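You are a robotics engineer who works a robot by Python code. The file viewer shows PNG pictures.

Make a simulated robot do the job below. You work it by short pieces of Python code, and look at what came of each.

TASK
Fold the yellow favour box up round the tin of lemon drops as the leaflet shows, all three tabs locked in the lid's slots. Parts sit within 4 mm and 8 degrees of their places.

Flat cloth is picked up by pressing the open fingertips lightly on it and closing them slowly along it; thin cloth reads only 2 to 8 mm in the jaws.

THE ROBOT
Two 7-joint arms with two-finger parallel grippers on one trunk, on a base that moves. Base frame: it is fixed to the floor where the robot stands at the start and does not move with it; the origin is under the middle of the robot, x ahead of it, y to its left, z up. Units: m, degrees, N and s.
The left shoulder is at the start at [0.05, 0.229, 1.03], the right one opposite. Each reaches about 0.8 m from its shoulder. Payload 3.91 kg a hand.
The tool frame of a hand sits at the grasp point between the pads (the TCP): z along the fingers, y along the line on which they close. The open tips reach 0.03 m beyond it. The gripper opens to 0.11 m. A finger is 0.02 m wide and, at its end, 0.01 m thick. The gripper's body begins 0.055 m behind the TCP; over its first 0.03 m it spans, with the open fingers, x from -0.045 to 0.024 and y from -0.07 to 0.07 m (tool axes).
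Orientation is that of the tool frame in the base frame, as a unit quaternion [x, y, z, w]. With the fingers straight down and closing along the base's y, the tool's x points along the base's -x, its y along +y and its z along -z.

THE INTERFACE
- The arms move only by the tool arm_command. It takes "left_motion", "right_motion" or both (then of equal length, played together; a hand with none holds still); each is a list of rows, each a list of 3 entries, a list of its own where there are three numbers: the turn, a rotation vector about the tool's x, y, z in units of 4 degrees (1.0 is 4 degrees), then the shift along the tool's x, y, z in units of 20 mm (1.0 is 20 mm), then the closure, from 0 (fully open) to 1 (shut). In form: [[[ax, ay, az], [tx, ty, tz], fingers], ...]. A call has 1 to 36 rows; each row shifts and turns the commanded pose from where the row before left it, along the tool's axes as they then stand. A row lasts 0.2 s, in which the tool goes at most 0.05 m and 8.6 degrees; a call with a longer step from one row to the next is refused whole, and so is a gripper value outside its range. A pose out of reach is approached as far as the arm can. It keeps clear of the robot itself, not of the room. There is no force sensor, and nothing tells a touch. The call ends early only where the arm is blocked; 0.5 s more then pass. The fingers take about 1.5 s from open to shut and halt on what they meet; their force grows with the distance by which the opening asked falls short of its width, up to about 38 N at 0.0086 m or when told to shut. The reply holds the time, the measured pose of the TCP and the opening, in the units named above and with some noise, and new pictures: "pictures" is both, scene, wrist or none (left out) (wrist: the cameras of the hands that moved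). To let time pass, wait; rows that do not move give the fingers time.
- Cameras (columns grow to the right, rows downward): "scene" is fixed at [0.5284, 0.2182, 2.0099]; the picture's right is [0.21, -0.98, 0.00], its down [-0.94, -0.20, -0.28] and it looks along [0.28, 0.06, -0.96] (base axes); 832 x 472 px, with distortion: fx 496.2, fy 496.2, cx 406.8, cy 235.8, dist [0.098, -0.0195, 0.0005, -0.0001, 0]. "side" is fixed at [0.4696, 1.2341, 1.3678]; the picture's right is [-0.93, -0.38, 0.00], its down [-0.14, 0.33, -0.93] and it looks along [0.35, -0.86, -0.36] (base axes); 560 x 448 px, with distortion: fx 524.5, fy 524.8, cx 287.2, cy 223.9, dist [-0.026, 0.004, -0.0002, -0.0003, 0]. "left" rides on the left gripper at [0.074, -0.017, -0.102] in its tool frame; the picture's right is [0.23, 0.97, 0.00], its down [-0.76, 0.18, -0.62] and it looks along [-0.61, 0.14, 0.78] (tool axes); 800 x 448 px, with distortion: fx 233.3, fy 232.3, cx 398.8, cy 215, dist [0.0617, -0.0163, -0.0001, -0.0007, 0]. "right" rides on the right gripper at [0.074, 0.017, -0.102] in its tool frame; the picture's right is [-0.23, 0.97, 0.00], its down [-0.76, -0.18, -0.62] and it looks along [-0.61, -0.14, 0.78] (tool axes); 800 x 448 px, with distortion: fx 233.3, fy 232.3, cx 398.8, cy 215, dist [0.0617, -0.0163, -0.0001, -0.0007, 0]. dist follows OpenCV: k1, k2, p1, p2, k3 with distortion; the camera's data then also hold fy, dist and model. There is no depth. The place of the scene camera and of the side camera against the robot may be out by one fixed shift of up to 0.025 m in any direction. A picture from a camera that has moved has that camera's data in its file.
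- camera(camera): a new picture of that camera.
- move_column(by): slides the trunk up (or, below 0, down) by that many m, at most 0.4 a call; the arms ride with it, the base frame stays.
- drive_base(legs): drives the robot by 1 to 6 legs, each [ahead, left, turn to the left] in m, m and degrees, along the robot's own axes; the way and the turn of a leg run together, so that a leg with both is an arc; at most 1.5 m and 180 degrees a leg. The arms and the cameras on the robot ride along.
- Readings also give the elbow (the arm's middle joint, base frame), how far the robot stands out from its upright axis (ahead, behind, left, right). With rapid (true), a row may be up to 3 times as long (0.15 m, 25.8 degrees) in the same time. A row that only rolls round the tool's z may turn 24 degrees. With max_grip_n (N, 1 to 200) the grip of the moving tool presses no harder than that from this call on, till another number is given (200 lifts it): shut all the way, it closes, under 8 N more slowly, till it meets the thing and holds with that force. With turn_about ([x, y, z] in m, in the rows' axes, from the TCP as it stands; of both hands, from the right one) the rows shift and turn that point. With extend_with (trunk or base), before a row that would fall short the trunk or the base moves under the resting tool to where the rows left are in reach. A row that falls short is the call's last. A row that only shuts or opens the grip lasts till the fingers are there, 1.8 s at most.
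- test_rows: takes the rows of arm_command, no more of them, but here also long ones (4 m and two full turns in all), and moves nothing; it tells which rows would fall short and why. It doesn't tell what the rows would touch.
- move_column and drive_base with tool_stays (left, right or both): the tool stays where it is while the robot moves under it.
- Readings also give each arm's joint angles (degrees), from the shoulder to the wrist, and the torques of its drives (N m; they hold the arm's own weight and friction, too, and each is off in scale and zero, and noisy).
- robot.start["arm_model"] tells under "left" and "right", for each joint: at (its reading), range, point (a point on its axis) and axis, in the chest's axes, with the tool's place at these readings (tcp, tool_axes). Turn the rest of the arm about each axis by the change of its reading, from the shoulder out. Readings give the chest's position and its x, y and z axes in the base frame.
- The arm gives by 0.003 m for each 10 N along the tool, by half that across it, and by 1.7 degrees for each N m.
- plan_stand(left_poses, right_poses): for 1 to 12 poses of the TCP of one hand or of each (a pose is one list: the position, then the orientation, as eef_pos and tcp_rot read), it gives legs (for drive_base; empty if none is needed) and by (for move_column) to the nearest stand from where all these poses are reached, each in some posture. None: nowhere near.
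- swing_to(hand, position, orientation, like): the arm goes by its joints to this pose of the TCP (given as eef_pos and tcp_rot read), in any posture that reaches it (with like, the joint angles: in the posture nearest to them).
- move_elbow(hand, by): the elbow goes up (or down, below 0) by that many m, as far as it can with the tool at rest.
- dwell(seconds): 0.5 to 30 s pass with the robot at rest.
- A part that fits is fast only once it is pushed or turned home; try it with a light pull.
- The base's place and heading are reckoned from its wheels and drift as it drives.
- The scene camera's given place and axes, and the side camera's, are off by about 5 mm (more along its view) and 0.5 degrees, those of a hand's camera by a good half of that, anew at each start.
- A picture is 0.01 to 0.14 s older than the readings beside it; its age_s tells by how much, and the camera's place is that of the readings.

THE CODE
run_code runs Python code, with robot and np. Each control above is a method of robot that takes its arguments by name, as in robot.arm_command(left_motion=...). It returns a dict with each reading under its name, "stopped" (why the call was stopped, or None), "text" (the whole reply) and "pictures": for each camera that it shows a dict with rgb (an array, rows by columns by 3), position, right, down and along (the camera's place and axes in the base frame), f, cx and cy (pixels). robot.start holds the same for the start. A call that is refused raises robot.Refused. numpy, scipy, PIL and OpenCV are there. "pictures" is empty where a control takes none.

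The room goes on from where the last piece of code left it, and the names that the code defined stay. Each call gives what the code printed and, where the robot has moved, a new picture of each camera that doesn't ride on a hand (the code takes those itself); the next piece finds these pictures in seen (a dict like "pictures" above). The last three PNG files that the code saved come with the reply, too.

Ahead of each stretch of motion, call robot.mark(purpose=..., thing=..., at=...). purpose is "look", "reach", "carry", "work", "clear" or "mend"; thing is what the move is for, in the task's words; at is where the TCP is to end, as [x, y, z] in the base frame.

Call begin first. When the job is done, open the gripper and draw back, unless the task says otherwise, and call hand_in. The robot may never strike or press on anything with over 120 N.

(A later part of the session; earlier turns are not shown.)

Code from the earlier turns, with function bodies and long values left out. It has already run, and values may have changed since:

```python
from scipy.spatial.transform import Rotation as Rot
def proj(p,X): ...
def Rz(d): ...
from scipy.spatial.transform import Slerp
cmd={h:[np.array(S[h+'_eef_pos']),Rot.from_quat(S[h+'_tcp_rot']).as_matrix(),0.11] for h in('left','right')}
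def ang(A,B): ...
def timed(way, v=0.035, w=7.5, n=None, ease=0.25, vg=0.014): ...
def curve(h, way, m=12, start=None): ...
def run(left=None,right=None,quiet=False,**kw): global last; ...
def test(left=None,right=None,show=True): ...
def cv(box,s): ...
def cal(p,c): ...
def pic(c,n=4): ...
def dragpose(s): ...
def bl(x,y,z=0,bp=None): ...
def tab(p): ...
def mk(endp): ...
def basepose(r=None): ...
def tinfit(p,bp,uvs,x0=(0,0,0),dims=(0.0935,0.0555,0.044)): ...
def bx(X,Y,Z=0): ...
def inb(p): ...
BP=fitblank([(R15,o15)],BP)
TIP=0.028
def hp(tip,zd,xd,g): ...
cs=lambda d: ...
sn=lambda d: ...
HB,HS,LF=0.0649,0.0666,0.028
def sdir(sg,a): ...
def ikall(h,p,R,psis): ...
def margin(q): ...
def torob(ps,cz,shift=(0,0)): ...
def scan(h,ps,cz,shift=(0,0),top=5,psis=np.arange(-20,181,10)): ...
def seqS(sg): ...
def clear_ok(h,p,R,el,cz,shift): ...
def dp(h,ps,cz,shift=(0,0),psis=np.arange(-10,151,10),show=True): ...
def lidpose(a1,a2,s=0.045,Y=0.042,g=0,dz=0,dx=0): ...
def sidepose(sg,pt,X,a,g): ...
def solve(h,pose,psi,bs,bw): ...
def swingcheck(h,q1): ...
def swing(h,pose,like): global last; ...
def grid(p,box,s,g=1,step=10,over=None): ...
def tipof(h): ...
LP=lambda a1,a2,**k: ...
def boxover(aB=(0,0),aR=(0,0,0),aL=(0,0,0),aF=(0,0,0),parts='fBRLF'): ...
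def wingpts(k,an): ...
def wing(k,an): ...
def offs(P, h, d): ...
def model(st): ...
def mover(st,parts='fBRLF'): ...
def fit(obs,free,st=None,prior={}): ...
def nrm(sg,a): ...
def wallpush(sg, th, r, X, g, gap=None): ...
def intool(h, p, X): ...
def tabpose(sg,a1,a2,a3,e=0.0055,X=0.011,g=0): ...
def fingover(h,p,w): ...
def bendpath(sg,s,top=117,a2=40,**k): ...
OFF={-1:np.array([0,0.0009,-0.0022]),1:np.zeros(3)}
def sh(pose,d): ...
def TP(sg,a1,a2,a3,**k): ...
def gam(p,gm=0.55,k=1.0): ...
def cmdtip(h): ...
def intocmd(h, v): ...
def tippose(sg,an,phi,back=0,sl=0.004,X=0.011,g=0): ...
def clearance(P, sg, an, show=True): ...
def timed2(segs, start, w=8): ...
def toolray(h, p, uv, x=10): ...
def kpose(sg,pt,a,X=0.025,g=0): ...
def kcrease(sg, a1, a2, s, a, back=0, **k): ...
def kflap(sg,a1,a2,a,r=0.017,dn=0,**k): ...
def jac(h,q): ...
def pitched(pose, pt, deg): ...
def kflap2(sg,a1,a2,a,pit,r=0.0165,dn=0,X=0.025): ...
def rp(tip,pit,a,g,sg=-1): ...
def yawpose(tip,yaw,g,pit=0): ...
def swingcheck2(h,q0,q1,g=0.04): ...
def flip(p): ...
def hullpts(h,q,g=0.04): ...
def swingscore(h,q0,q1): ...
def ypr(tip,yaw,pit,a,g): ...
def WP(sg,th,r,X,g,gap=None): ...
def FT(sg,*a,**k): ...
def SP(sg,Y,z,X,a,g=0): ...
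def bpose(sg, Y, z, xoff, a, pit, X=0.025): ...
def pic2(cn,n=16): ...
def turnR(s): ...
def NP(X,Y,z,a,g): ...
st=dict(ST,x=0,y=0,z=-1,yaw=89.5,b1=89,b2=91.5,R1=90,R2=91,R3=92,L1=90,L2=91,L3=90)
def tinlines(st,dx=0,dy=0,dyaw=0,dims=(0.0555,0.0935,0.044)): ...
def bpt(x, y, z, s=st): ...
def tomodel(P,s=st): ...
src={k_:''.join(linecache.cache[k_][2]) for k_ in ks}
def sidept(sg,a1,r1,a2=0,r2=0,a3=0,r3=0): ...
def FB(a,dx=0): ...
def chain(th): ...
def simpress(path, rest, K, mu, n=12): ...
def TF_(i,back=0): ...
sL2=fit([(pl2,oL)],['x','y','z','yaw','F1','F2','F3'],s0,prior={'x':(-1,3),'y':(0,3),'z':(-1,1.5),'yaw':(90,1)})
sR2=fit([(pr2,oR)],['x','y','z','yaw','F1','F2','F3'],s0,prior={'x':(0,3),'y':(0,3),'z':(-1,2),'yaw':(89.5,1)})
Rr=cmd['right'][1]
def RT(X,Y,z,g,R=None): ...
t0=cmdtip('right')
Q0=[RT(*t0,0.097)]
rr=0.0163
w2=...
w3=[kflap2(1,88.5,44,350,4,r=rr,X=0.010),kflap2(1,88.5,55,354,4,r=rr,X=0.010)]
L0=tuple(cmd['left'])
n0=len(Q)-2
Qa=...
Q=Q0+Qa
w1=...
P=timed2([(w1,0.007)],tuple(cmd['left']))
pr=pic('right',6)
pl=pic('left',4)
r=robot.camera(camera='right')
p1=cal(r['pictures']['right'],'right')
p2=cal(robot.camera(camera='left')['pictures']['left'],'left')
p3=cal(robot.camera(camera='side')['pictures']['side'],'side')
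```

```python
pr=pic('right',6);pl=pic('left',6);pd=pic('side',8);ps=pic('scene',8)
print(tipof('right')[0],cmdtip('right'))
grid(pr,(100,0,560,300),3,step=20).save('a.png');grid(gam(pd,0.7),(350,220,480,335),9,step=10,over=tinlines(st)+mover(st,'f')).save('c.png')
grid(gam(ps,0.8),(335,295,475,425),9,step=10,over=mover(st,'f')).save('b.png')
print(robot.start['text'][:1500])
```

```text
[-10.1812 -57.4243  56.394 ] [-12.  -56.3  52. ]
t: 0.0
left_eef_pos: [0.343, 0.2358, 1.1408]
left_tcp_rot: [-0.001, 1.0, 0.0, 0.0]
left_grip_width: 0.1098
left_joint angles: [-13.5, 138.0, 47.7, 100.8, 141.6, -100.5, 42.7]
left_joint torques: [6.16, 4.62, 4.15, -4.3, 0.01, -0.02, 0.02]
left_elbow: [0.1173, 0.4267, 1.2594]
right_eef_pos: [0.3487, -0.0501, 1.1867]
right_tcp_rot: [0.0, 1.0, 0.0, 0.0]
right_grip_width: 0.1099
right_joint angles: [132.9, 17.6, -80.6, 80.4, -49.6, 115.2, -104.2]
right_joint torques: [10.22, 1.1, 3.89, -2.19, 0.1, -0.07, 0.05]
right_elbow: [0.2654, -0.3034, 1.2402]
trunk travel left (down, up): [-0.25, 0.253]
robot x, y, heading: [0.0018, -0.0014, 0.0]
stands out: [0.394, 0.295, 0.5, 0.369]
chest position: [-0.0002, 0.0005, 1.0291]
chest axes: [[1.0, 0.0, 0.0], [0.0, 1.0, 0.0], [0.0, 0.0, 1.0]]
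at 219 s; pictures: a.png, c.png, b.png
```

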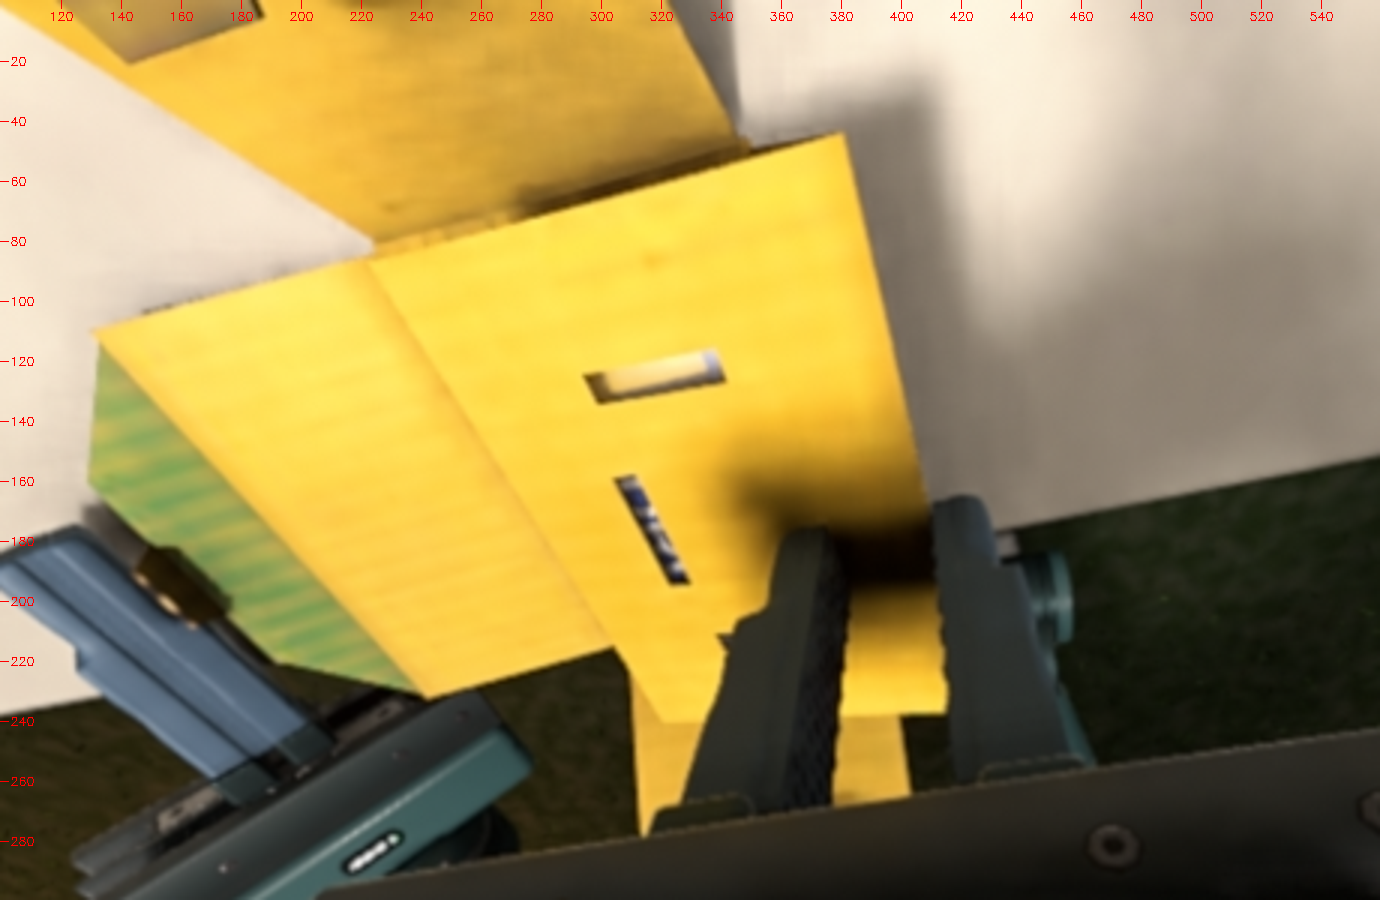

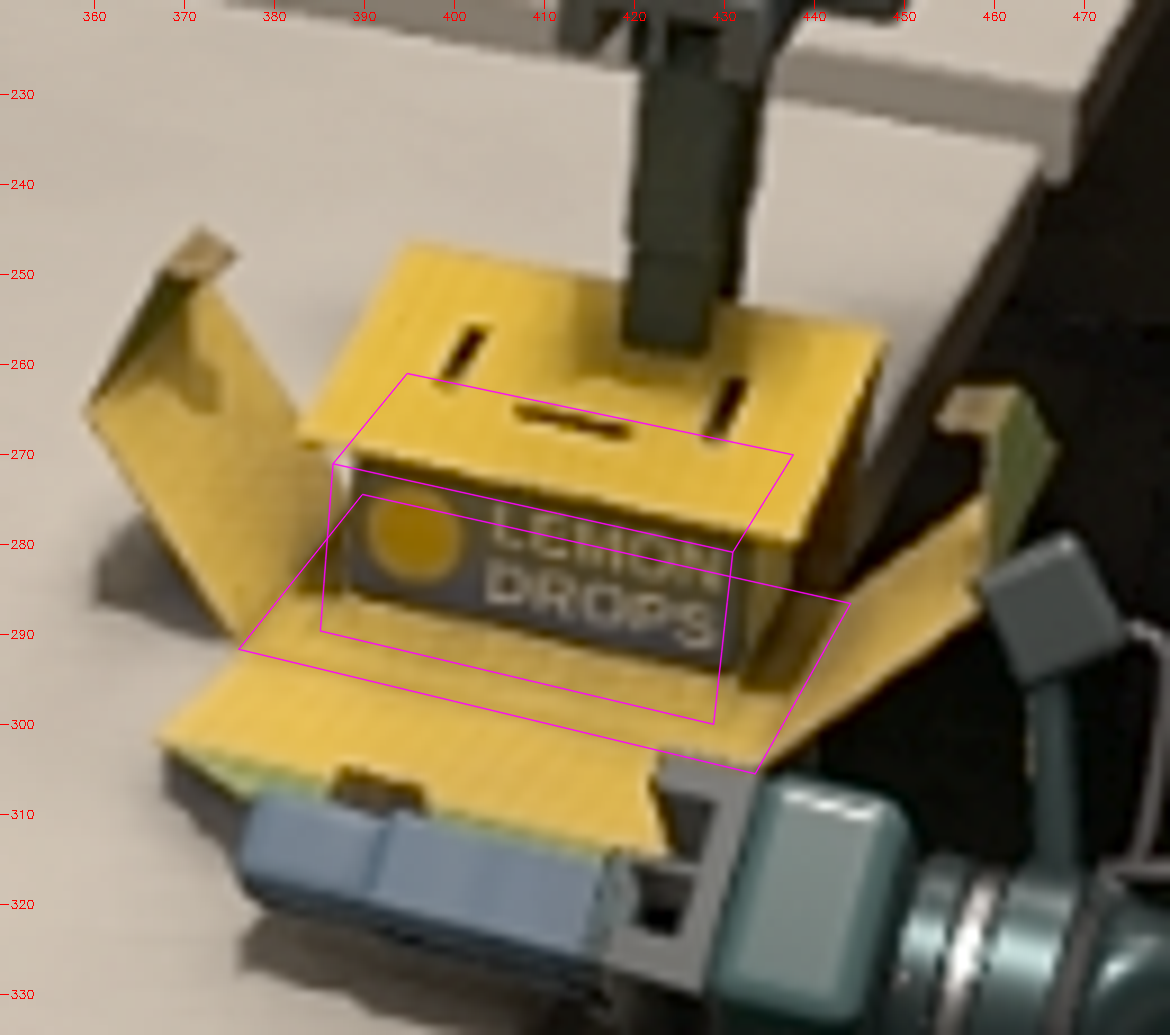

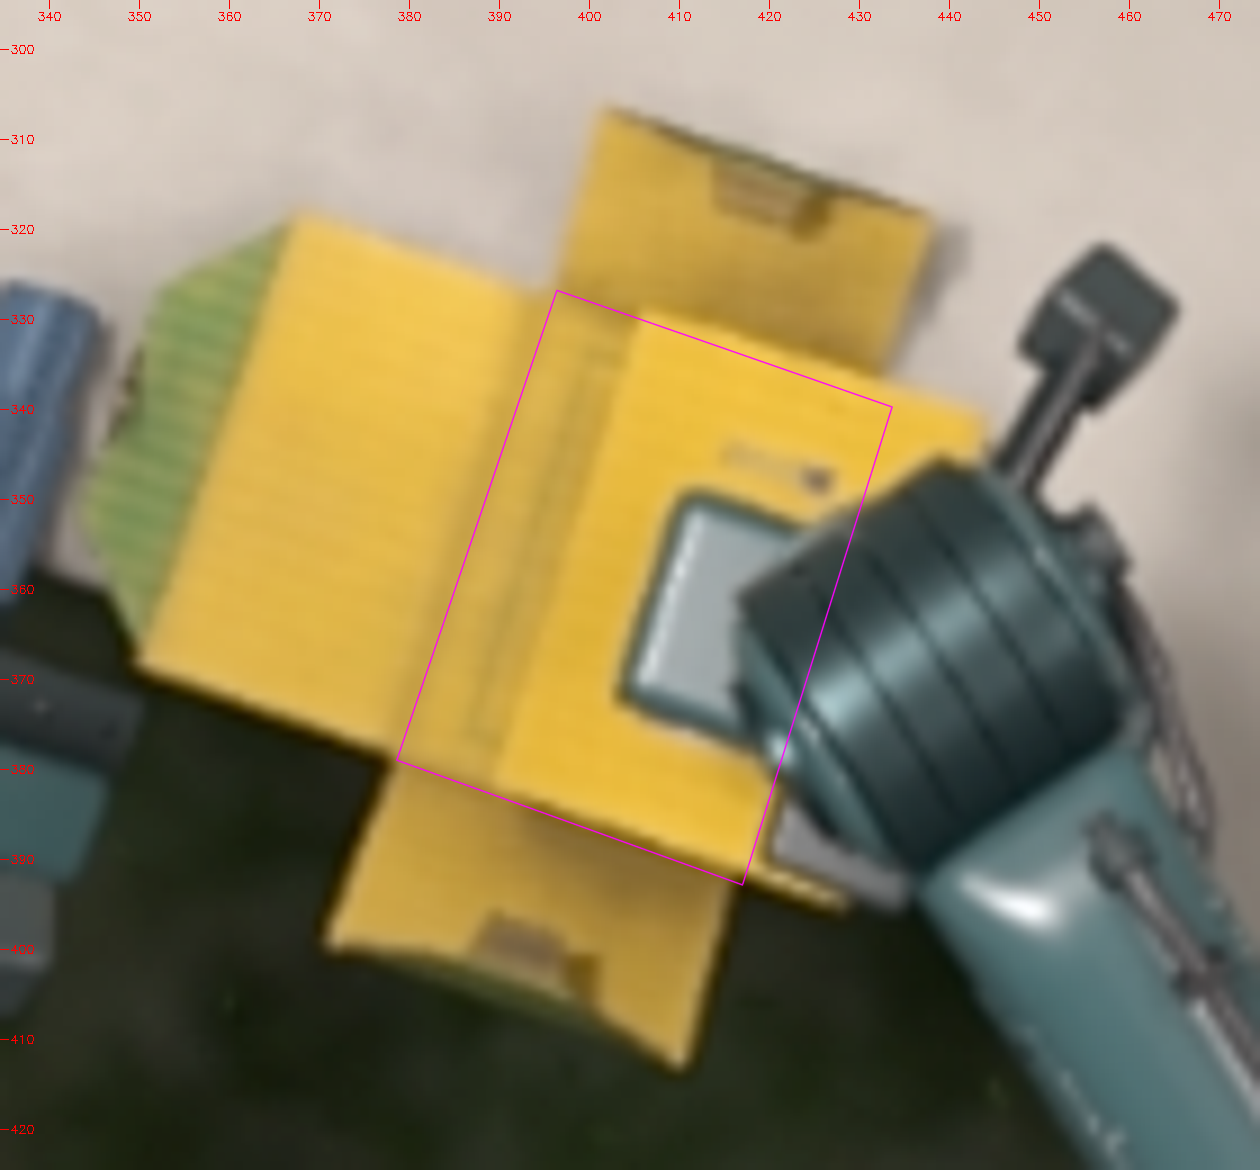

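```python
c=cv((100,0,560,300),3)
oR={'Btr':c(845,132),'Ber':c(368,258),'Bel':c(665,722),'So0r':c(715,348),'Si0r':c(727,381),'So1r':c(583,375),'Si1r':c(600,405),'Sf0r':c(634,475),'Sf1r':c(613,478),'Sf0l':c(691,583),'Sf1l':c(672,585),'Fw-':c(92,331),'Fw+':c(427,697),'Ff-':c(87,483),'Rh+':c(375,243),'Rh-':c(742,137)}
s0=dict(sR2,b1=70,b2=122,R1=47,R2=47,L1=47,L2=47)
sR3=fit([(pr,oR)],['x','y','z','yaw','b1','b2','F1'],s0,prior={'z':(-1,2)})
c=cv((335,295,475,425),9);c2=cv((350,220,480,335),9)
oS={'Fw-':c(298,210),'Fw+':c(133,665),'Rw+':c(603,101),'Rw-':c(938,212),'Lw+':c(323,945),'Lw-':c(687,1070),'Btr':c(990,412),'Ber':c(641,315),'Rh+':c(556,290),'Lh+':c(392,765),'Lf+':c(455,985),'Lt+':c(498,913),'Lt-':c(563,933),'Rt+':c(722,200),'Rt-':c(790,222)}
oD={'Fw-':c2(157,742),'Rw+':c2(87,412),'Rh+':c2(240,640),'Btr':c2(408,240),'Btl':c2(889,332),'Ber':c2(298,440),'Bel':c2(803,541),'Lw+':c2(978,612),'Lw-':c2(1060,452),'Lh+':c2(765,765),'Rf+':c2(170,268),'Rf-':c2(203,229),'Lf+':c2(995,425),'Lf-':c2(1018,386),'Lt+':c2(937,421),'Rt-':c2(240,255)}
sS3=fit([(ps,oS),(pd,oD)],['x','y','z','yaw','b1','b2','R1','R2','L1','L2','R3','L3'],dict(sR3),prior={'z':(-1,2),'R3':(91,5),'L3':(90,5)})
D=model(sR3)
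for kk in ['cfl','cfr','cbl','cbr','Btr','Btl','Ber','Bel']: print(kk,intocmd('right',intool('right',pr,D[kk])).round(1),(inb(D[kk])*1000).round(1),intool('right',pr,D[kk]).round(1))
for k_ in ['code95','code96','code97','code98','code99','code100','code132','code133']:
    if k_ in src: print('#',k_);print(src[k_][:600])
grid(gam(pl,0.9,1),(560,0,800,130),5.5,step=20,over=tinlines(sL2,dx=-16)+mover(sL2,'f')).save('b.png')
```

```text
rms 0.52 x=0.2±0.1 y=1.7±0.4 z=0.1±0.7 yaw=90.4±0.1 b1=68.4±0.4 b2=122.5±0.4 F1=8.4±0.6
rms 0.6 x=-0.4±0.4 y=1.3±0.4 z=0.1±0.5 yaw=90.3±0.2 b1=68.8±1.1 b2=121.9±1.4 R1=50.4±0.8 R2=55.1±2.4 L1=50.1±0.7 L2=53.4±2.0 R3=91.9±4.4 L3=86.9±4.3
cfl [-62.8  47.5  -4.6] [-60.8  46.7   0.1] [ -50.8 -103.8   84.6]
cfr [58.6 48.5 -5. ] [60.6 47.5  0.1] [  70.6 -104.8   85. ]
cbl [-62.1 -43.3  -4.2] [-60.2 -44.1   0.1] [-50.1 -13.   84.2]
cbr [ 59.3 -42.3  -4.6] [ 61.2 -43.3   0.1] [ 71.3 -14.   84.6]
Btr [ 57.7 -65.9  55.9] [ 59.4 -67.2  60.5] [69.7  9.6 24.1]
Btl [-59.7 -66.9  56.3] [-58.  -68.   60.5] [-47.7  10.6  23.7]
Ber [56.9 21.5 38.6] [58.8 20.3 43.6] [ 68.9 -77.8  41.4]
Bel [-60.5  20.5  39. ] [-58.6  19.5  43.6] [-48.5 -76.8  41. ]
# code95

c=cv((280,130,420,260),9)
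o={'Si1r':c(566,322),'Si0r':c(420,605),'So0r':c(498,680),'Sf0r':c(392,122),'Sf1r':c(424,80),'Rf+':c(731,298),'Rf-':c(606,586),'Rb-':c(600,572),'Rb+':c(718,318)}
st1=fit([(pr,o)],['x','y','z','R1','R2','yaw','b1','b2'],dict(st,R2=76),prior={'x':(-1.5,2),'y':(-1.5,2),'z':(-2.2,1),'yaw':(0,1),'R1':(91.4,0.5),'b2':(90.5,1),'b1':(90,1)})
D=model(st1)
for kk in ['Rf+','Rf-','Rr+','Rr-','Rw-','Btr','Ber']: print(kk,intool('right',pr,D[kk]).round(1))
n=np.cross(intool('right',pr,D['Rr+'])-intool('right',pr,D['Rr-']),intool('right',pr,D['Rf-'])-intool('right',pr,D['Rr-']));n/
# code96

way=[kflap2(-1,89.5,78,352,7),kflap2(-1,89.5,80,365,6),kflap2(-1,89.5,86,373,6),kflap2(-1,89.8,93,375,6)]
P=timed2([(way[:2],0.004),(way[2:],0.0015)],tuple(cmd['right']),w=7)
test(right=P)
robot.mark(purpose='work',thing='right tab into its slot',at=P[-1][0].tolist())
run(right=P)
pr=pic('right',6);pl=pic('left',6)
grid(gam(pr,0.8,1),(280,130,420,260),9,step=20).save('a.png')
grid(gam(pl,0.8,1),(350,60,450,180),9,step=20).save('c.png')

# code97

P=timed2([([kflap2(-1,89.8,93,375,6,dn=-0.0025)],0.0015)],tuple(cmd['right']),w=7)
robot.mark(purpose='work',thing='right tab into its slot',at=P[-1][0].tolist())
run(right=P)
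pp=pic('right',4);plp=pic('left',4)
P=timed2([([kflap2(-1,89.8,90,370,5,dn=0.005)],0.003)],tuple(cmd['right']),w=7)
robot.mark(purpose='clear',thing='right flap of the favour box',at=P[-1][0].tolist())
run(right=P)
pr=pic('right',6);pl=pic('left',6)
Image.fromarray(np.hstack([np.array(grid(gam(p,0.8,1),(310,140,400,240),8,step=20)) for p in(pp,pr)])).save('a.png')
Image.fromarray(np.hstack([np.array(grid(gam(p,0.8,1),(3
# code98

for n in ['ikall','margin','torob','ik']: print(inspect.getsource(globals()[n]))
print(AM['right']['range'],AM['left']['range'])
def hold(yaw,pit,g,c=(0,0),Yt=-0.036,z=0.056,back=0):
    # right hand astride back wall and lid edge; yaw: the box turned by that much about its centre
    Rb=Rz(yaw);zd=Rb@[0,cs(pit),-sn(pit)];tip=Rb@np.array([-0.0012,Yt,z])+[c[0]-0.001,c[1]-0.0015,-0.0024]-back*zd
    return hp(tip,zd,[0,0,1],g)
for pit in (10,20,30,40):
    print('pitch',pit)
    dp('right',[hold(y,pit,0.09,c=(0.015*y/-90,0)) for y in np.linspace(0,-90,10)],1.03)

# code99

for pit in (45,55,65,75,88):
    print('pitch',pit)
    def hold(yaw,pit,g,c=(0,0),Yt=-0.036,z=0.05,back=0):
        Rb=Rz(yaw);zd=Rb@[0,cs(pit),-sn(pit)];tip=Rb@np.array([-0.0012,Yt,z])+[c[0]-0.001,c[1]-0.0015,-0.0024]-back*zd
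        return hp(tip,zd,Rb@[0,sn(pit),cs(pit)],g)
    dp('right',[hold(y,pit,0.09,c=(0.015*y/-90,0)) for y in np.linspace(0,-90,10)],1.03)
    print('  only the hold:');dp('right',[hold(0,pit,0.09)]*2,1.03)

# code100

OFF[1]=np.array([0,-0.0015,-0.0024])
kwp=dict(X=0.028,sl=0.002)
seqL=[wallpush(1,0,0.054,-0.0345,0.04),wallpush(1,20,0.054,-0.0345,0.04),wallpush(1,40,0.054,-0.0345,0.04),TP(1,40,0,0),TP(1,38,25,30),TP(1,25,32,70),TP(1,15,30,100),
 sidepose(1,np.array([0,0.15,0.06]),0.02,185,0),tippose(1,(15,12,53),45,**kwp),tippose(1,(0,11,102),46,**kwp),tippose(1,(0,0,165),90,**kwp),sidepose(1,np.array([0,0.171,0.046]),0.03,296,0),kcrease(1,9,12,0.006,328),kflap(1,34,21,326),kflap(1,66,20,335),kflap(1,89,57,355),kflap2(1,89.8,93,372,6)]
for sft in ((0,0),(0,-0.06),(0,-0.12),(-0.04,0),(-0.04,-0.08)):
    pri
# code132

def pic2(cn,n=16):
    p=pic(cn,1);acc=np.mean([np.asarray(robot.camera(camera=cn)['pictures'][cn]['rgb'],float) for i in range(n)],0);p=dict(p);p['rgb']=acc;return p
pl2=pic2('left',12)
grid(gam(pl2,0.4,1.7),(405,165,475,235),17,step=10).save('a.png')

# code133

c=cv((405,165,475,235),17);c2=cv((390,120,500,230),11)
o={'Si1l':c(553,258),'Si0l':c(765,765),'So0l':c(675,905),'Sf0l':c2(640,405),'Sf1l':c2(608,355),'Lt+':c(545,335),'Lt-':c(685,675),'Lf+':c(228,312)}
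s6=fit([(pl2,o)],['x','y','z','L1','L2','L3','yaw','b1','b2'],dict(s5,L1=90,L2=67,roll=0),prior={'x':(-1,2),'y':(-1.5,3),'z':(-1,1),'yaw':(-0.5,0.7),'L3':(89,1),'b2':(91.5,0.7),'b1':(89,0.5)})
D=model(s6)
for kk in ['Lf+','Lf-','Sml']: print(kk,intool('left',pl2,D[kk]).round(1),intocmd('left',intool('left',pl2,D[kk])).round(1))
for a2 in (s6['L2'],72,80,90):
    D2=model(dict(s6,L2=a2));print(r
at 219 s; pictures: b.png
```

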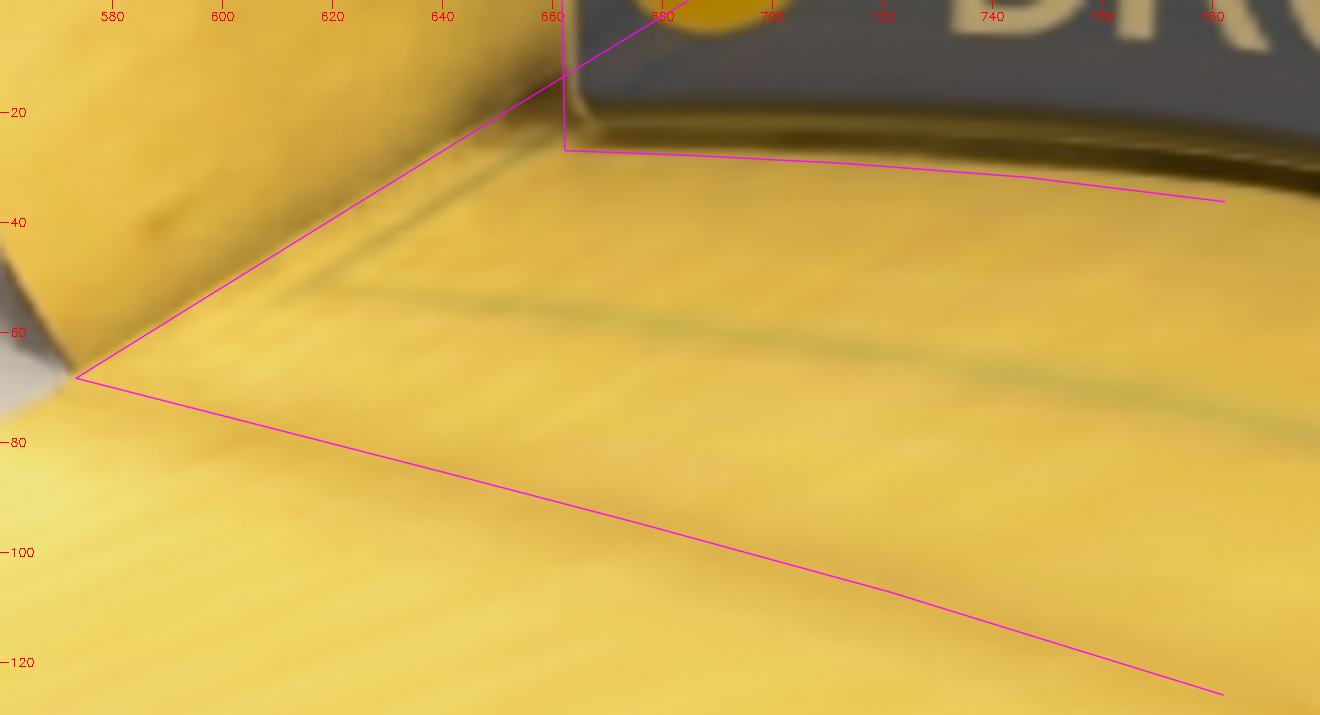

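```python
def G(tip,zd,xd,g): return hp(np.array(tip,float)/1000,zd,xd,g)
def tipmm(p): return inb(p[0]+TIP*p[1][:,2])*1000
def panelpts(s_,parts='BRLF'):
    D=model(s_);Qs=[]
    def quad(a,b,c_,d,n=9):
        for u in np.linspace(0,1,n):
            for v in np.linspace(0,1,n): Qs.append((D[a]*(1-u)+D[b]*u)*(1-v)+(D[d]*(1-u)+D[c_]*u)*v)
    if 'B' in parts: quad('Bhl','Bhr','Btr','Btl',14);quad('Btl','Btr','Ber','Bel',14)
    for k_ in 'RLF':
        if k_ in parts: quad(k_+'h+',k_+'h-',k_+'w-',k_+'w+',12);quad(k_+'r+',k_+'r-',k_+'f-',k_+'f+');quad(k_+'b+',k_+'b-',k_+'t-',k_+'t+',4)
    return np.array(Qs)
def handboxes(g,h):
    g=g*500;cy=-17 if h=='left' else 17
    return {'fin':[((-10,10),(g,g+9.5),(-3,28)),((-10,10),(-g-9.5,-g),(-3,28)),((-10,10),(g,g+13.5),(-44,-3)),((-10,10),(-g-13.5,-g),(-44,-3)),((-12,12),(g,g+18),(-55,-44)),((-12,12),(-g-18,-g),(-55,-44))],
            'body':[((-45,24),(-70,70),(-85,-55)),((-48,48),(-56,56),(-250,-85)),((50,98),(cy-22,cy+22),(-135,-88))]}
def boxdist(Pts,pose,bs):
    v=(Pts-pose[0])@pose[1]*1000
    return min(np.linalg.norm(np.maximum(np.maximum(np.array(b)[:,0]-v,v-np.array(b)[:,1]),0),axis=1).min() for b in bs)
def handpts(pose,h,n=4):
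    o=[]
    for bs in handboxes(pose[2],h).values():
        for b in bs: o+=[[x,y,z] for x in np.linspace(*b[0],n) for y in np.linspace(*b[1],n+1) for z in np.linspace(*b[2],n+1)]
    return pose[0]+np.array(o)/1000@pose[1].T
def check(P,h,s_,other=None,parts='BRLF',step=1):
    Pp=panelpts(s_,parts);o=[]
    for i,p in list(enumerate(P))[::step]:
        hb=handboxes(p[2],h);H=(handpts(p,h)-BP[:3])@Rz(BP[3]+180)*1000
        tb=np.hypot(np.maximum(-46.5-H[:,0],0),np.maximum(H[:,2]+2.3,0)).min()
        t=f"{boxdist(Pp,p,hb['fin']):.0f}/{boxdist(Pp,p,hb['body']):.0f}/t{tb:.0f}"
        if other is not None:
            q=other[min(i,len(other)-1)];t+=f"/o{boxdist(handpts(q,'left' if h=='right' else 'right',6),p,hb['fin']+hb['body']):.0f}"
        o.append(t)
    print(h,*o)
C0=np.array([-0.3,1.5,-1.0])
def Lhold(b,lam,t,g,X=-12,dY=0,dz=0):
    E=np.array([C0[1]-45.4-HB*1000*cs(b)-0.6*sn(b)+dY,C0[2]+HB*1000*sn(b)+0.6+dz]);u=np.array([cs(t),sn(t)]);f=np.array([sn(t),-cs(t)]);n=np.array([-sn(lam),cs(lam)])
    d=f if t<90-b else np.array([cs(b),-sn(b)]);s=-g*(u@n)/(d@n);m=E+s*d+g/2*u
    return G([X,m[0],m[1]],[0,f[0],f[1]],[1,0,0],g/1000)
print('now',tipmm(Lhold(68.5,-11,0,20.5)).round(1),cmdtip('right'))
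R0=(cmd['right'][0],cmd['right'][1],0.021)
QR=[RT(-12,-56.3,55.5,0.021)]
QR+=timed(curve('right',[Lhold(69,-7,10,29),Lhold(70,0,20,39),Lhold(70,6,24,46)],start=QR[0]),v=0.004,w=4,vg=0.005)
print([(tipmm(p).round(1).tolist(),round(p[2]*1000)) for p in QR])
def TG(Y,z,g,back=0,X=-0.3,pit=30):
    zd=np.array([0,-cs(pit),-sn(pit)]);return G(np.array([X,Y,z])-back*zd,zd,[0,-sn(pit),cs(pit)],g)
L0=tuple(cmd['left']);Lt=TG(-12,18,0.106)
sl=Slerp([0,1],Rot.from_matrix([L0[1],Lt[1]]));print('turn',ang(L0[1],Lt[1]))
def LW(tip,f,g): R=sl(f).as_matrix();return (bx(*(np.array(tip)/1000))-TIP*R[:,2],R,g)
PL=timed(curve('left',[LW((14,163,55),0.06,0.015),LW((8,145,90),0.35,0.06),LW((2,110,90),0.8,0.106),TG(-12,18,0.106,back=85),TG(-12,18,0.106,back=48)]),v=0.025,w=7.8)
PL2=timed([PL[-1],Lt],v=0.015)
sN=dict(sS3,z=-1,b1=70,b2=104,R1=50,R2=54,L1=50,L2=54,R3=92,L3=89)
print(len(QR),len(PL));check(PL+PL2,'left',sN,other=QR)
r=test(left=PL+PL2+[TG(4.5,18,0.09)]*2,right=QR+[QR[-1]]*(len(PL+PL2)-len(QR)+1)+[Lhold(90,0,24,46)])
```

```text
now [-12. -58.  56.] [-12.  -56.3  52. ]
[([-12.0, -56.3, 55.5], 21), ([-12.0, -56.0, 55.3], 22), ([-12.0, -55.1, 54.9], 24), ([-12.0, -53.4, 54.3], 27), ([-12.0, -51.4, 53.9], 30), ([-12.0, -48.2, 53.7], 34), ([-12.0, -44.5, 53.7], 38), ([-12.0, -42.2, 54.6], 42), ([-12.0, -41.0, 55.8], 45), ([-12.0, -40.6, 56.2], 46)]
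turn 91.4022675109908
10 17
left 10/8/t11/o100 15/11/t22/o97 24/22/t29/o101 26/42/t40/o114 30/58/t53/o127 33/71/t62/o139 36/79/t61/o128 41/86/t62/o119 46/90/t64/o113 53/93/t66/o110 58/93/t69/o109 62/90/t73/o106 54/70/t66/o93 38/46/t57/o78 21/28/t45/o62 17/21/t38/o53 17/21/t36/o51 17/21/t34/o50 17/21/t30/o47 13/19/t24/o46 9/18/t17/o46 7/17/t13/o46 7/16/t12/o46
every row is in reach
at 221 s; pictures: scene, side
```

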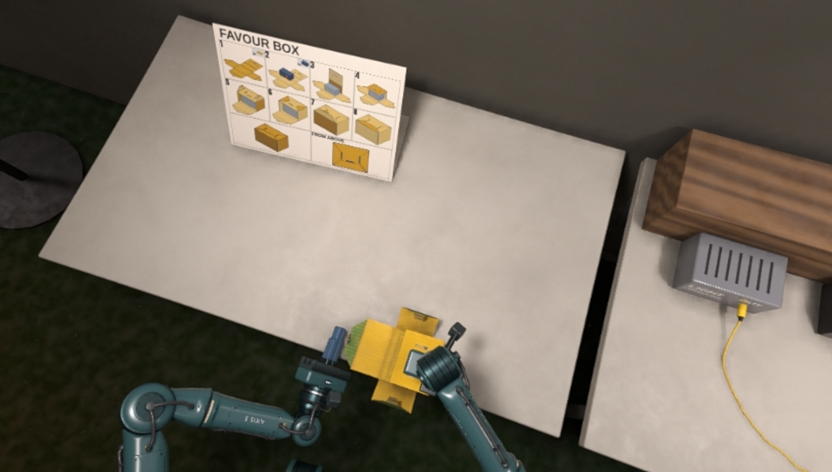

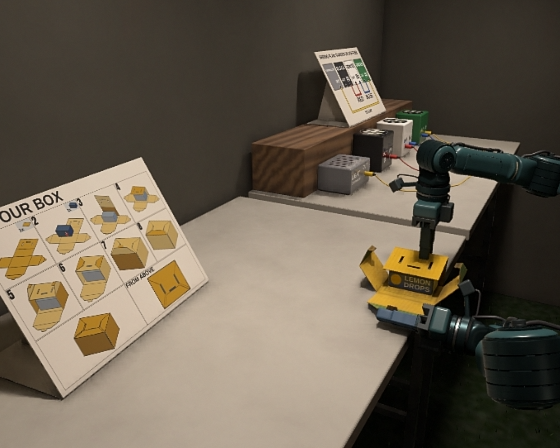

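```python
robot.mark(purpose='mend',thing='tin of lemon drops, pushed off its field',at=Lt[0].tolist())
run(left=PL,right=QR)
pl=pic('left',6);pr=pic('right',6);pd=pic('side',6)
grid(gam(pl,0.8),(200,40,620,320),3.3,step=20,over=mover(sN,'fB')+tinlines(sN,dx=-16)).save('a.png')
grid(gam(pr,1.0),(100,0,560,300),2.6,step=20,over=mover(sN,'B')).save('b.png')
```

```text
t 224.8 rows 17 chest [0.0534, 0.3323, 1.0296]
left p [0.6077 0.2896 0.9077] dev mm [-0.1  0.3 -0.3] deg [ 0.2  0.1 -0.3] grip 0.1055 
   q [108.8, 24.2, -128.4, 74.5, 6.2, 46.0, -93.6] tq [14.59, 0.89, 6.11, -2.17, 0.7, -0.01, -0.03] elb [0.4159, 0.6381, 1.1107]
right p [0.5846 0.1858 0.9342] dev mm [-0.7  0.5  0.4] deg [-0.3 -0.1 -0.1] grip 0.0455 
   q [86.7, 28.6, -69.7, 76.7, 98.7, -89.8, -131.2] tq [14.68, 0.02, 5.49, 2.21, 0.31, 0.24, 0.01] elb [0.3467, -0.0623, 1.021]
at 225 s; pictures: scene, side, a.png, b.png
```

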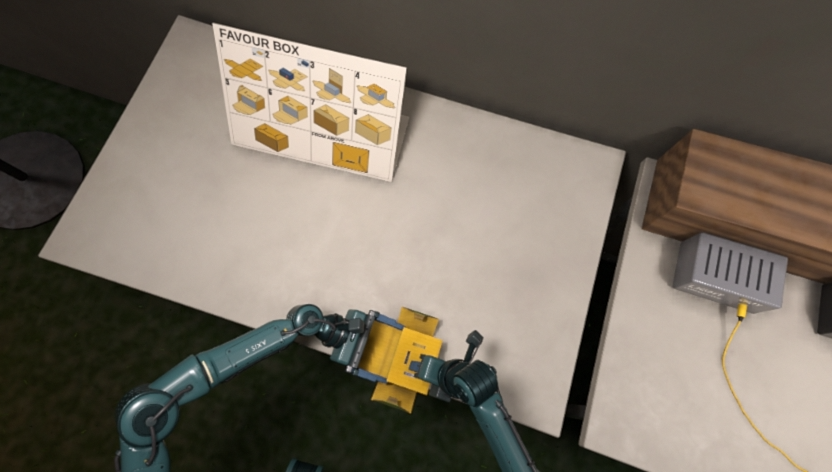

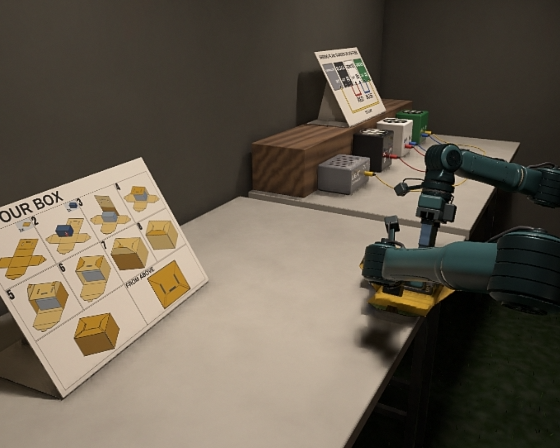

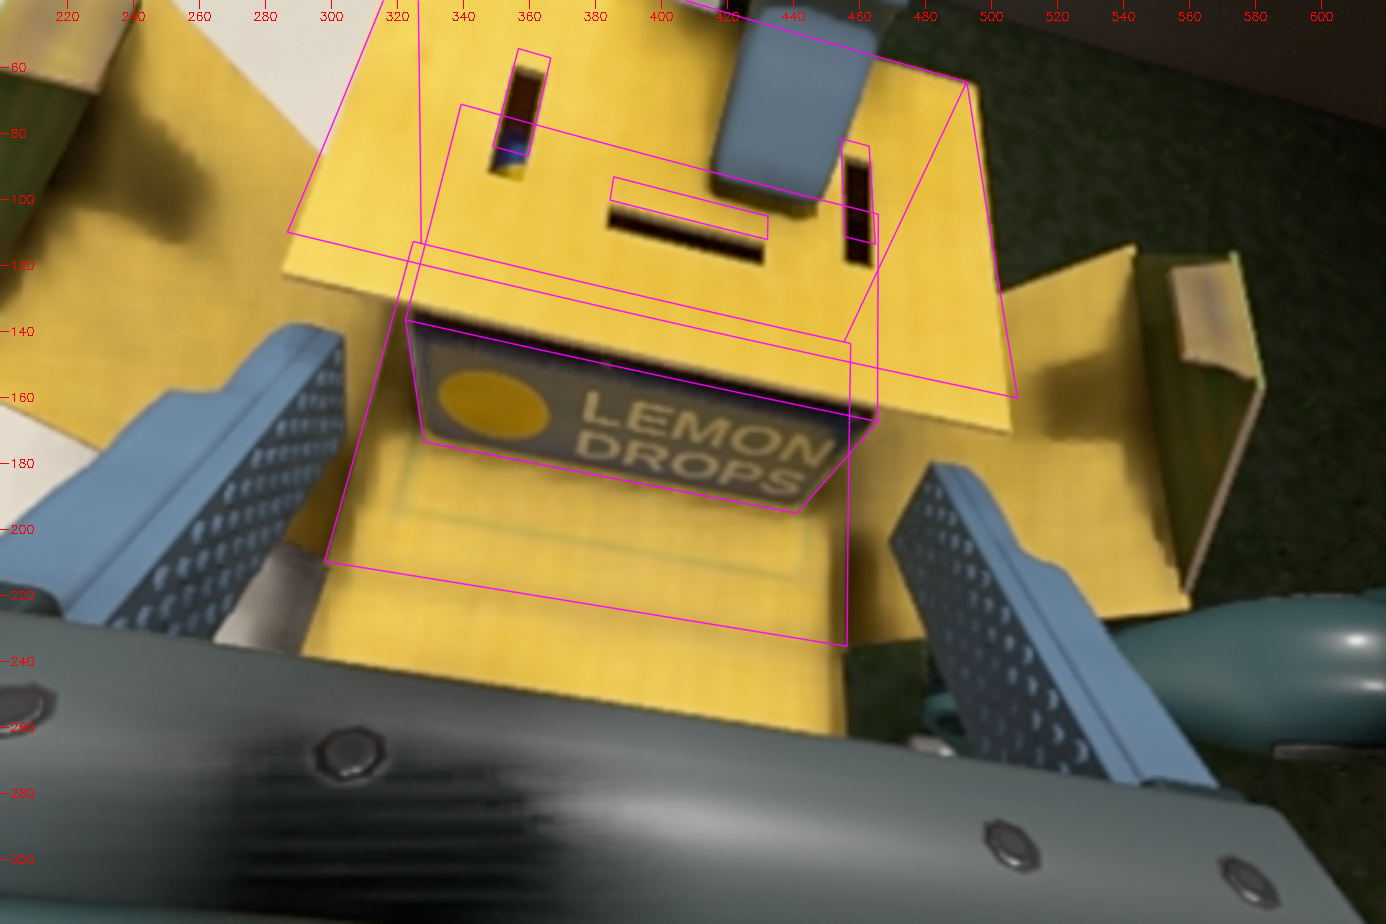

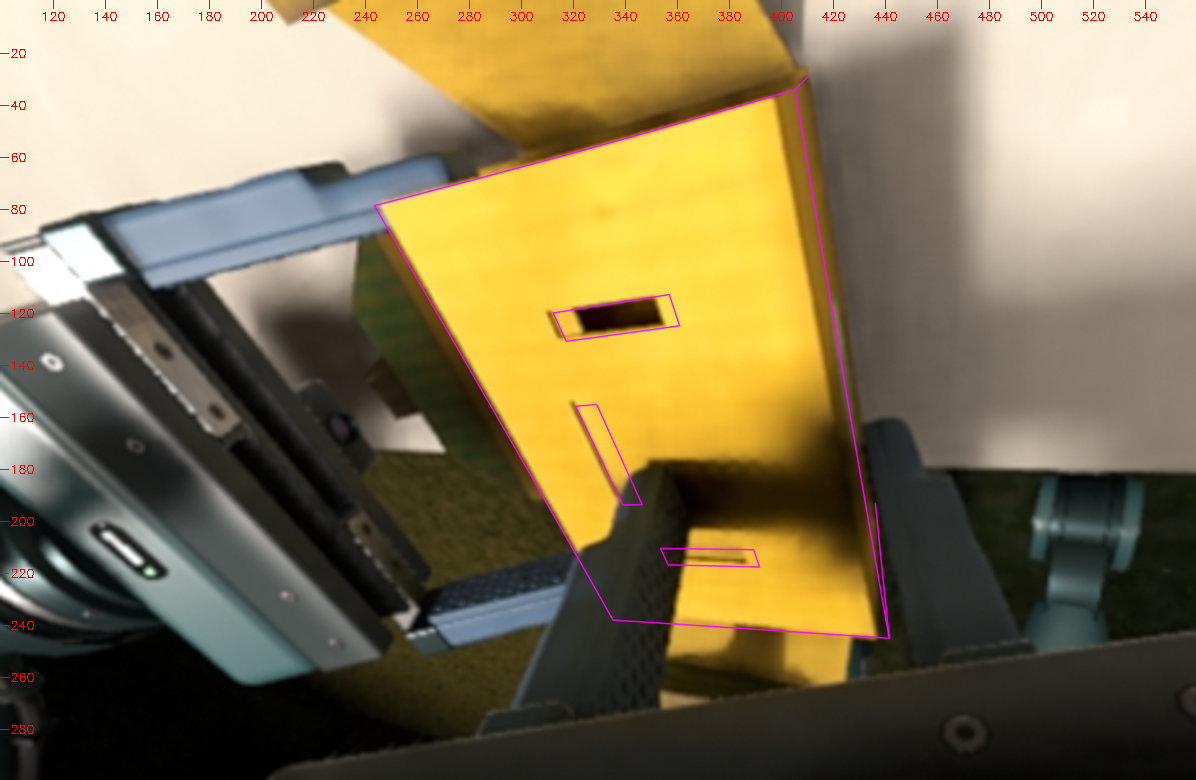

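```python
pl2=pic2('left',12)
grid(gam(pl2,1.2,1.1),(285,115,485,245),7,step=10).save('a.png')
c=cv((200,40,620,320),3.3)
oL={'Ber':c(281,271),'Bel':c(1011,433),'Btl':c(976,85),'So0r':c(516,66),'Si0r':c(545,73),'So1r':c(489,172),'Si1r':c(522,180),'Sf0r':c(611,206),'Sf1r':c(607,227),'Sf0l':c(765,245),'Sf1l':c(763,266),'Si0l':c(846,157),'So0l':c(868,163),'Si1l':c(846,262),'So1l':c(872,268),'Lw+':c(1188,606),'Lw-':c(1135,244),'Lh+':c(846,646),'Rh+':c(326,561),'Lf+':c(1263,388),'Lf-':c(1236,253),'Lt+':c(1184,357),'Lt-':c(1172,268)}
sL4=fit([(pl2,oL)],['x','y','z','yaw','b1','b2','L1','L2','L3'],dict(sN),prior={'z':(-1,2)})
D=model(sL4)
for kk in ['cfl','cfr','cbl','cbr','Btl','Bel','Ber']: print(kk,intocmd('left',intool('left',pl2,D[kk])).round(1))
print({kk:(proj(pl2,[D[kk]])[0]-oL[kk]).round(1).tolist() for kk in oL})
grid(gam(pl2,1.2,1.1),(285,115,485,245),7,step=10,over=mover(sL4,'f')+tinlines(sL4,dx=-16.5)[:1]+tinlines(sL4,dims=(0.0555,0.0935,0))).save('b.png')
```

```text
rms 0.58 x=-0.7±0.1 y=3.5±0.4 z=0.5±0.2 yaw=90.2±0.1 b1=72.7±0.4 b2=104.3±0.5 L1=50.9±0.5 L2=53.1±0.9 L3=87.2±2.2
cfl [-61.3  49.1  -0.4]
cfr [60.  49.9  0. ]
cbl [-60.7 -41.7  -0.3]
cbr [ 60.7 -40.9   0.1]
Btl [-58.8 -60.9  61.7]
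Bel [-59.4  28.1  66.2]
Ber [58.  28.9 66.6]
{'Ber': [0.3, 0.3], 'Bel': [0.2, -0.1], 'Btl': [-0.3, 0.8], 'So0r': [-0.4, -0.7], 'Si0r': [0.8, 0.1], 'So1r': [-0.3, 0.3], 'Si1r': [0.6, 0.7], 'Sf0r': [-0.3, -1.0], 'Sf1r': [-0.3, 0.4], 'Sf0l': [0.2, -0.9], 'Sf1l': [0.5, 0.4], 'Si0l': [-0.9, -0.7], 'So0l': [1.1, -0.3], 'Si1l': [-0.9, 0.1], 'So1l': [0.6, 0.5], 'Lw+': [-0.2, 0.6], 'Lw-': [-1.0, 0.8], 'Lh+': [1.1, -0.1], 'Rh+': [-0.9, -0.5], 'Lf+': [0.1, -0.3], 'Lf-': [-0.3, -0.6], 'Lt+': [0.4, -0.6], 'Lt-': [-0.2, 0.7]}
at 225 s; pictures: a.png, b.png
```

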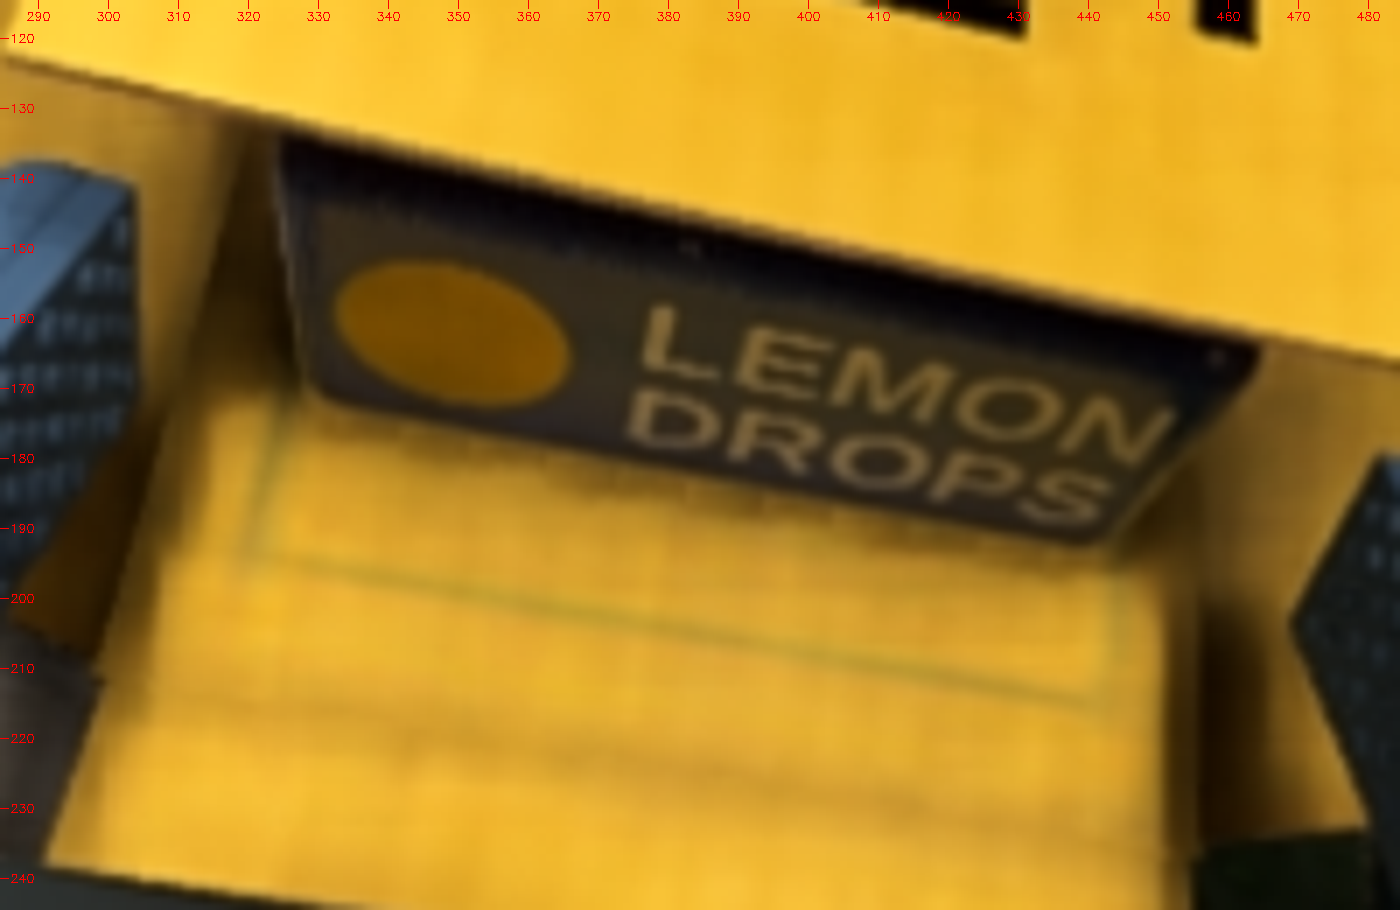

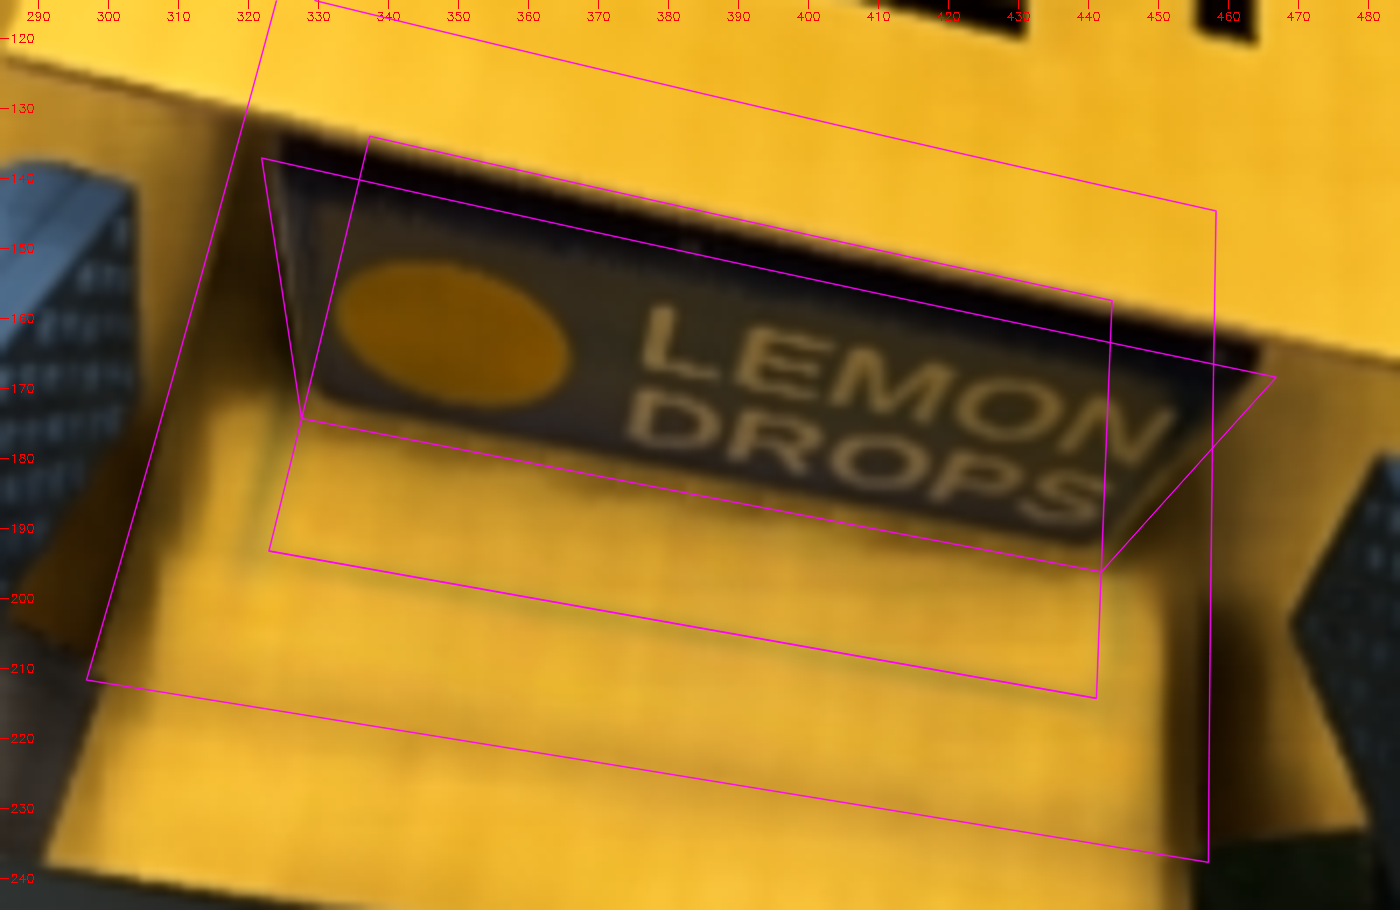

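```python
Lt=TG(-9,19,0.106,X=-0.4)
PL2=timed([tuple(cmd['left']),Lt],v=0.016)
sN=dict(sL4,z=-1,R1=50,R2=54);check(PL2,'left',sN)
robot.mark(purpose='mend',thing='tin of lemon drops, pushed off its field',at=Lt[0].tolist())
run(left=PL2+[(Lt[0],Lt[1],0.0)],max_grip_n=15)
pl=pic('left',6)
grid(gam(pl,1.0),(220,80,600,320),3.5,step=20,over=mover(sL4,'f')+tinlines(sL4,dx=-17)[:1]+tinlines(sL4,dims=(0.0555,0.0935,0))).save('a.png')
```

```text
left 11/22/t34 11/22/t28 11/19/t20 7/18/t15 7/17/t13
t 227.2 rows 6 chest [0.0534, 0.3323, 1.0295]
left p [0.6048 0.2516 0.8838] dev mm [ 1.1  0.6 -1.2] deg [ 0.2  0.1 -0.1] grip 0.0949 
   q [104.8, 19.4, -126.5, 72.3, 6.0, 42.0, -93.5] tq [14.29, 0.28, 6.51, -2.44, 0.54, 0.12, -0.02] elb [0.4247, 0.6096, 1.0927]
at 227 s; pictures: scene, side, a.png
```

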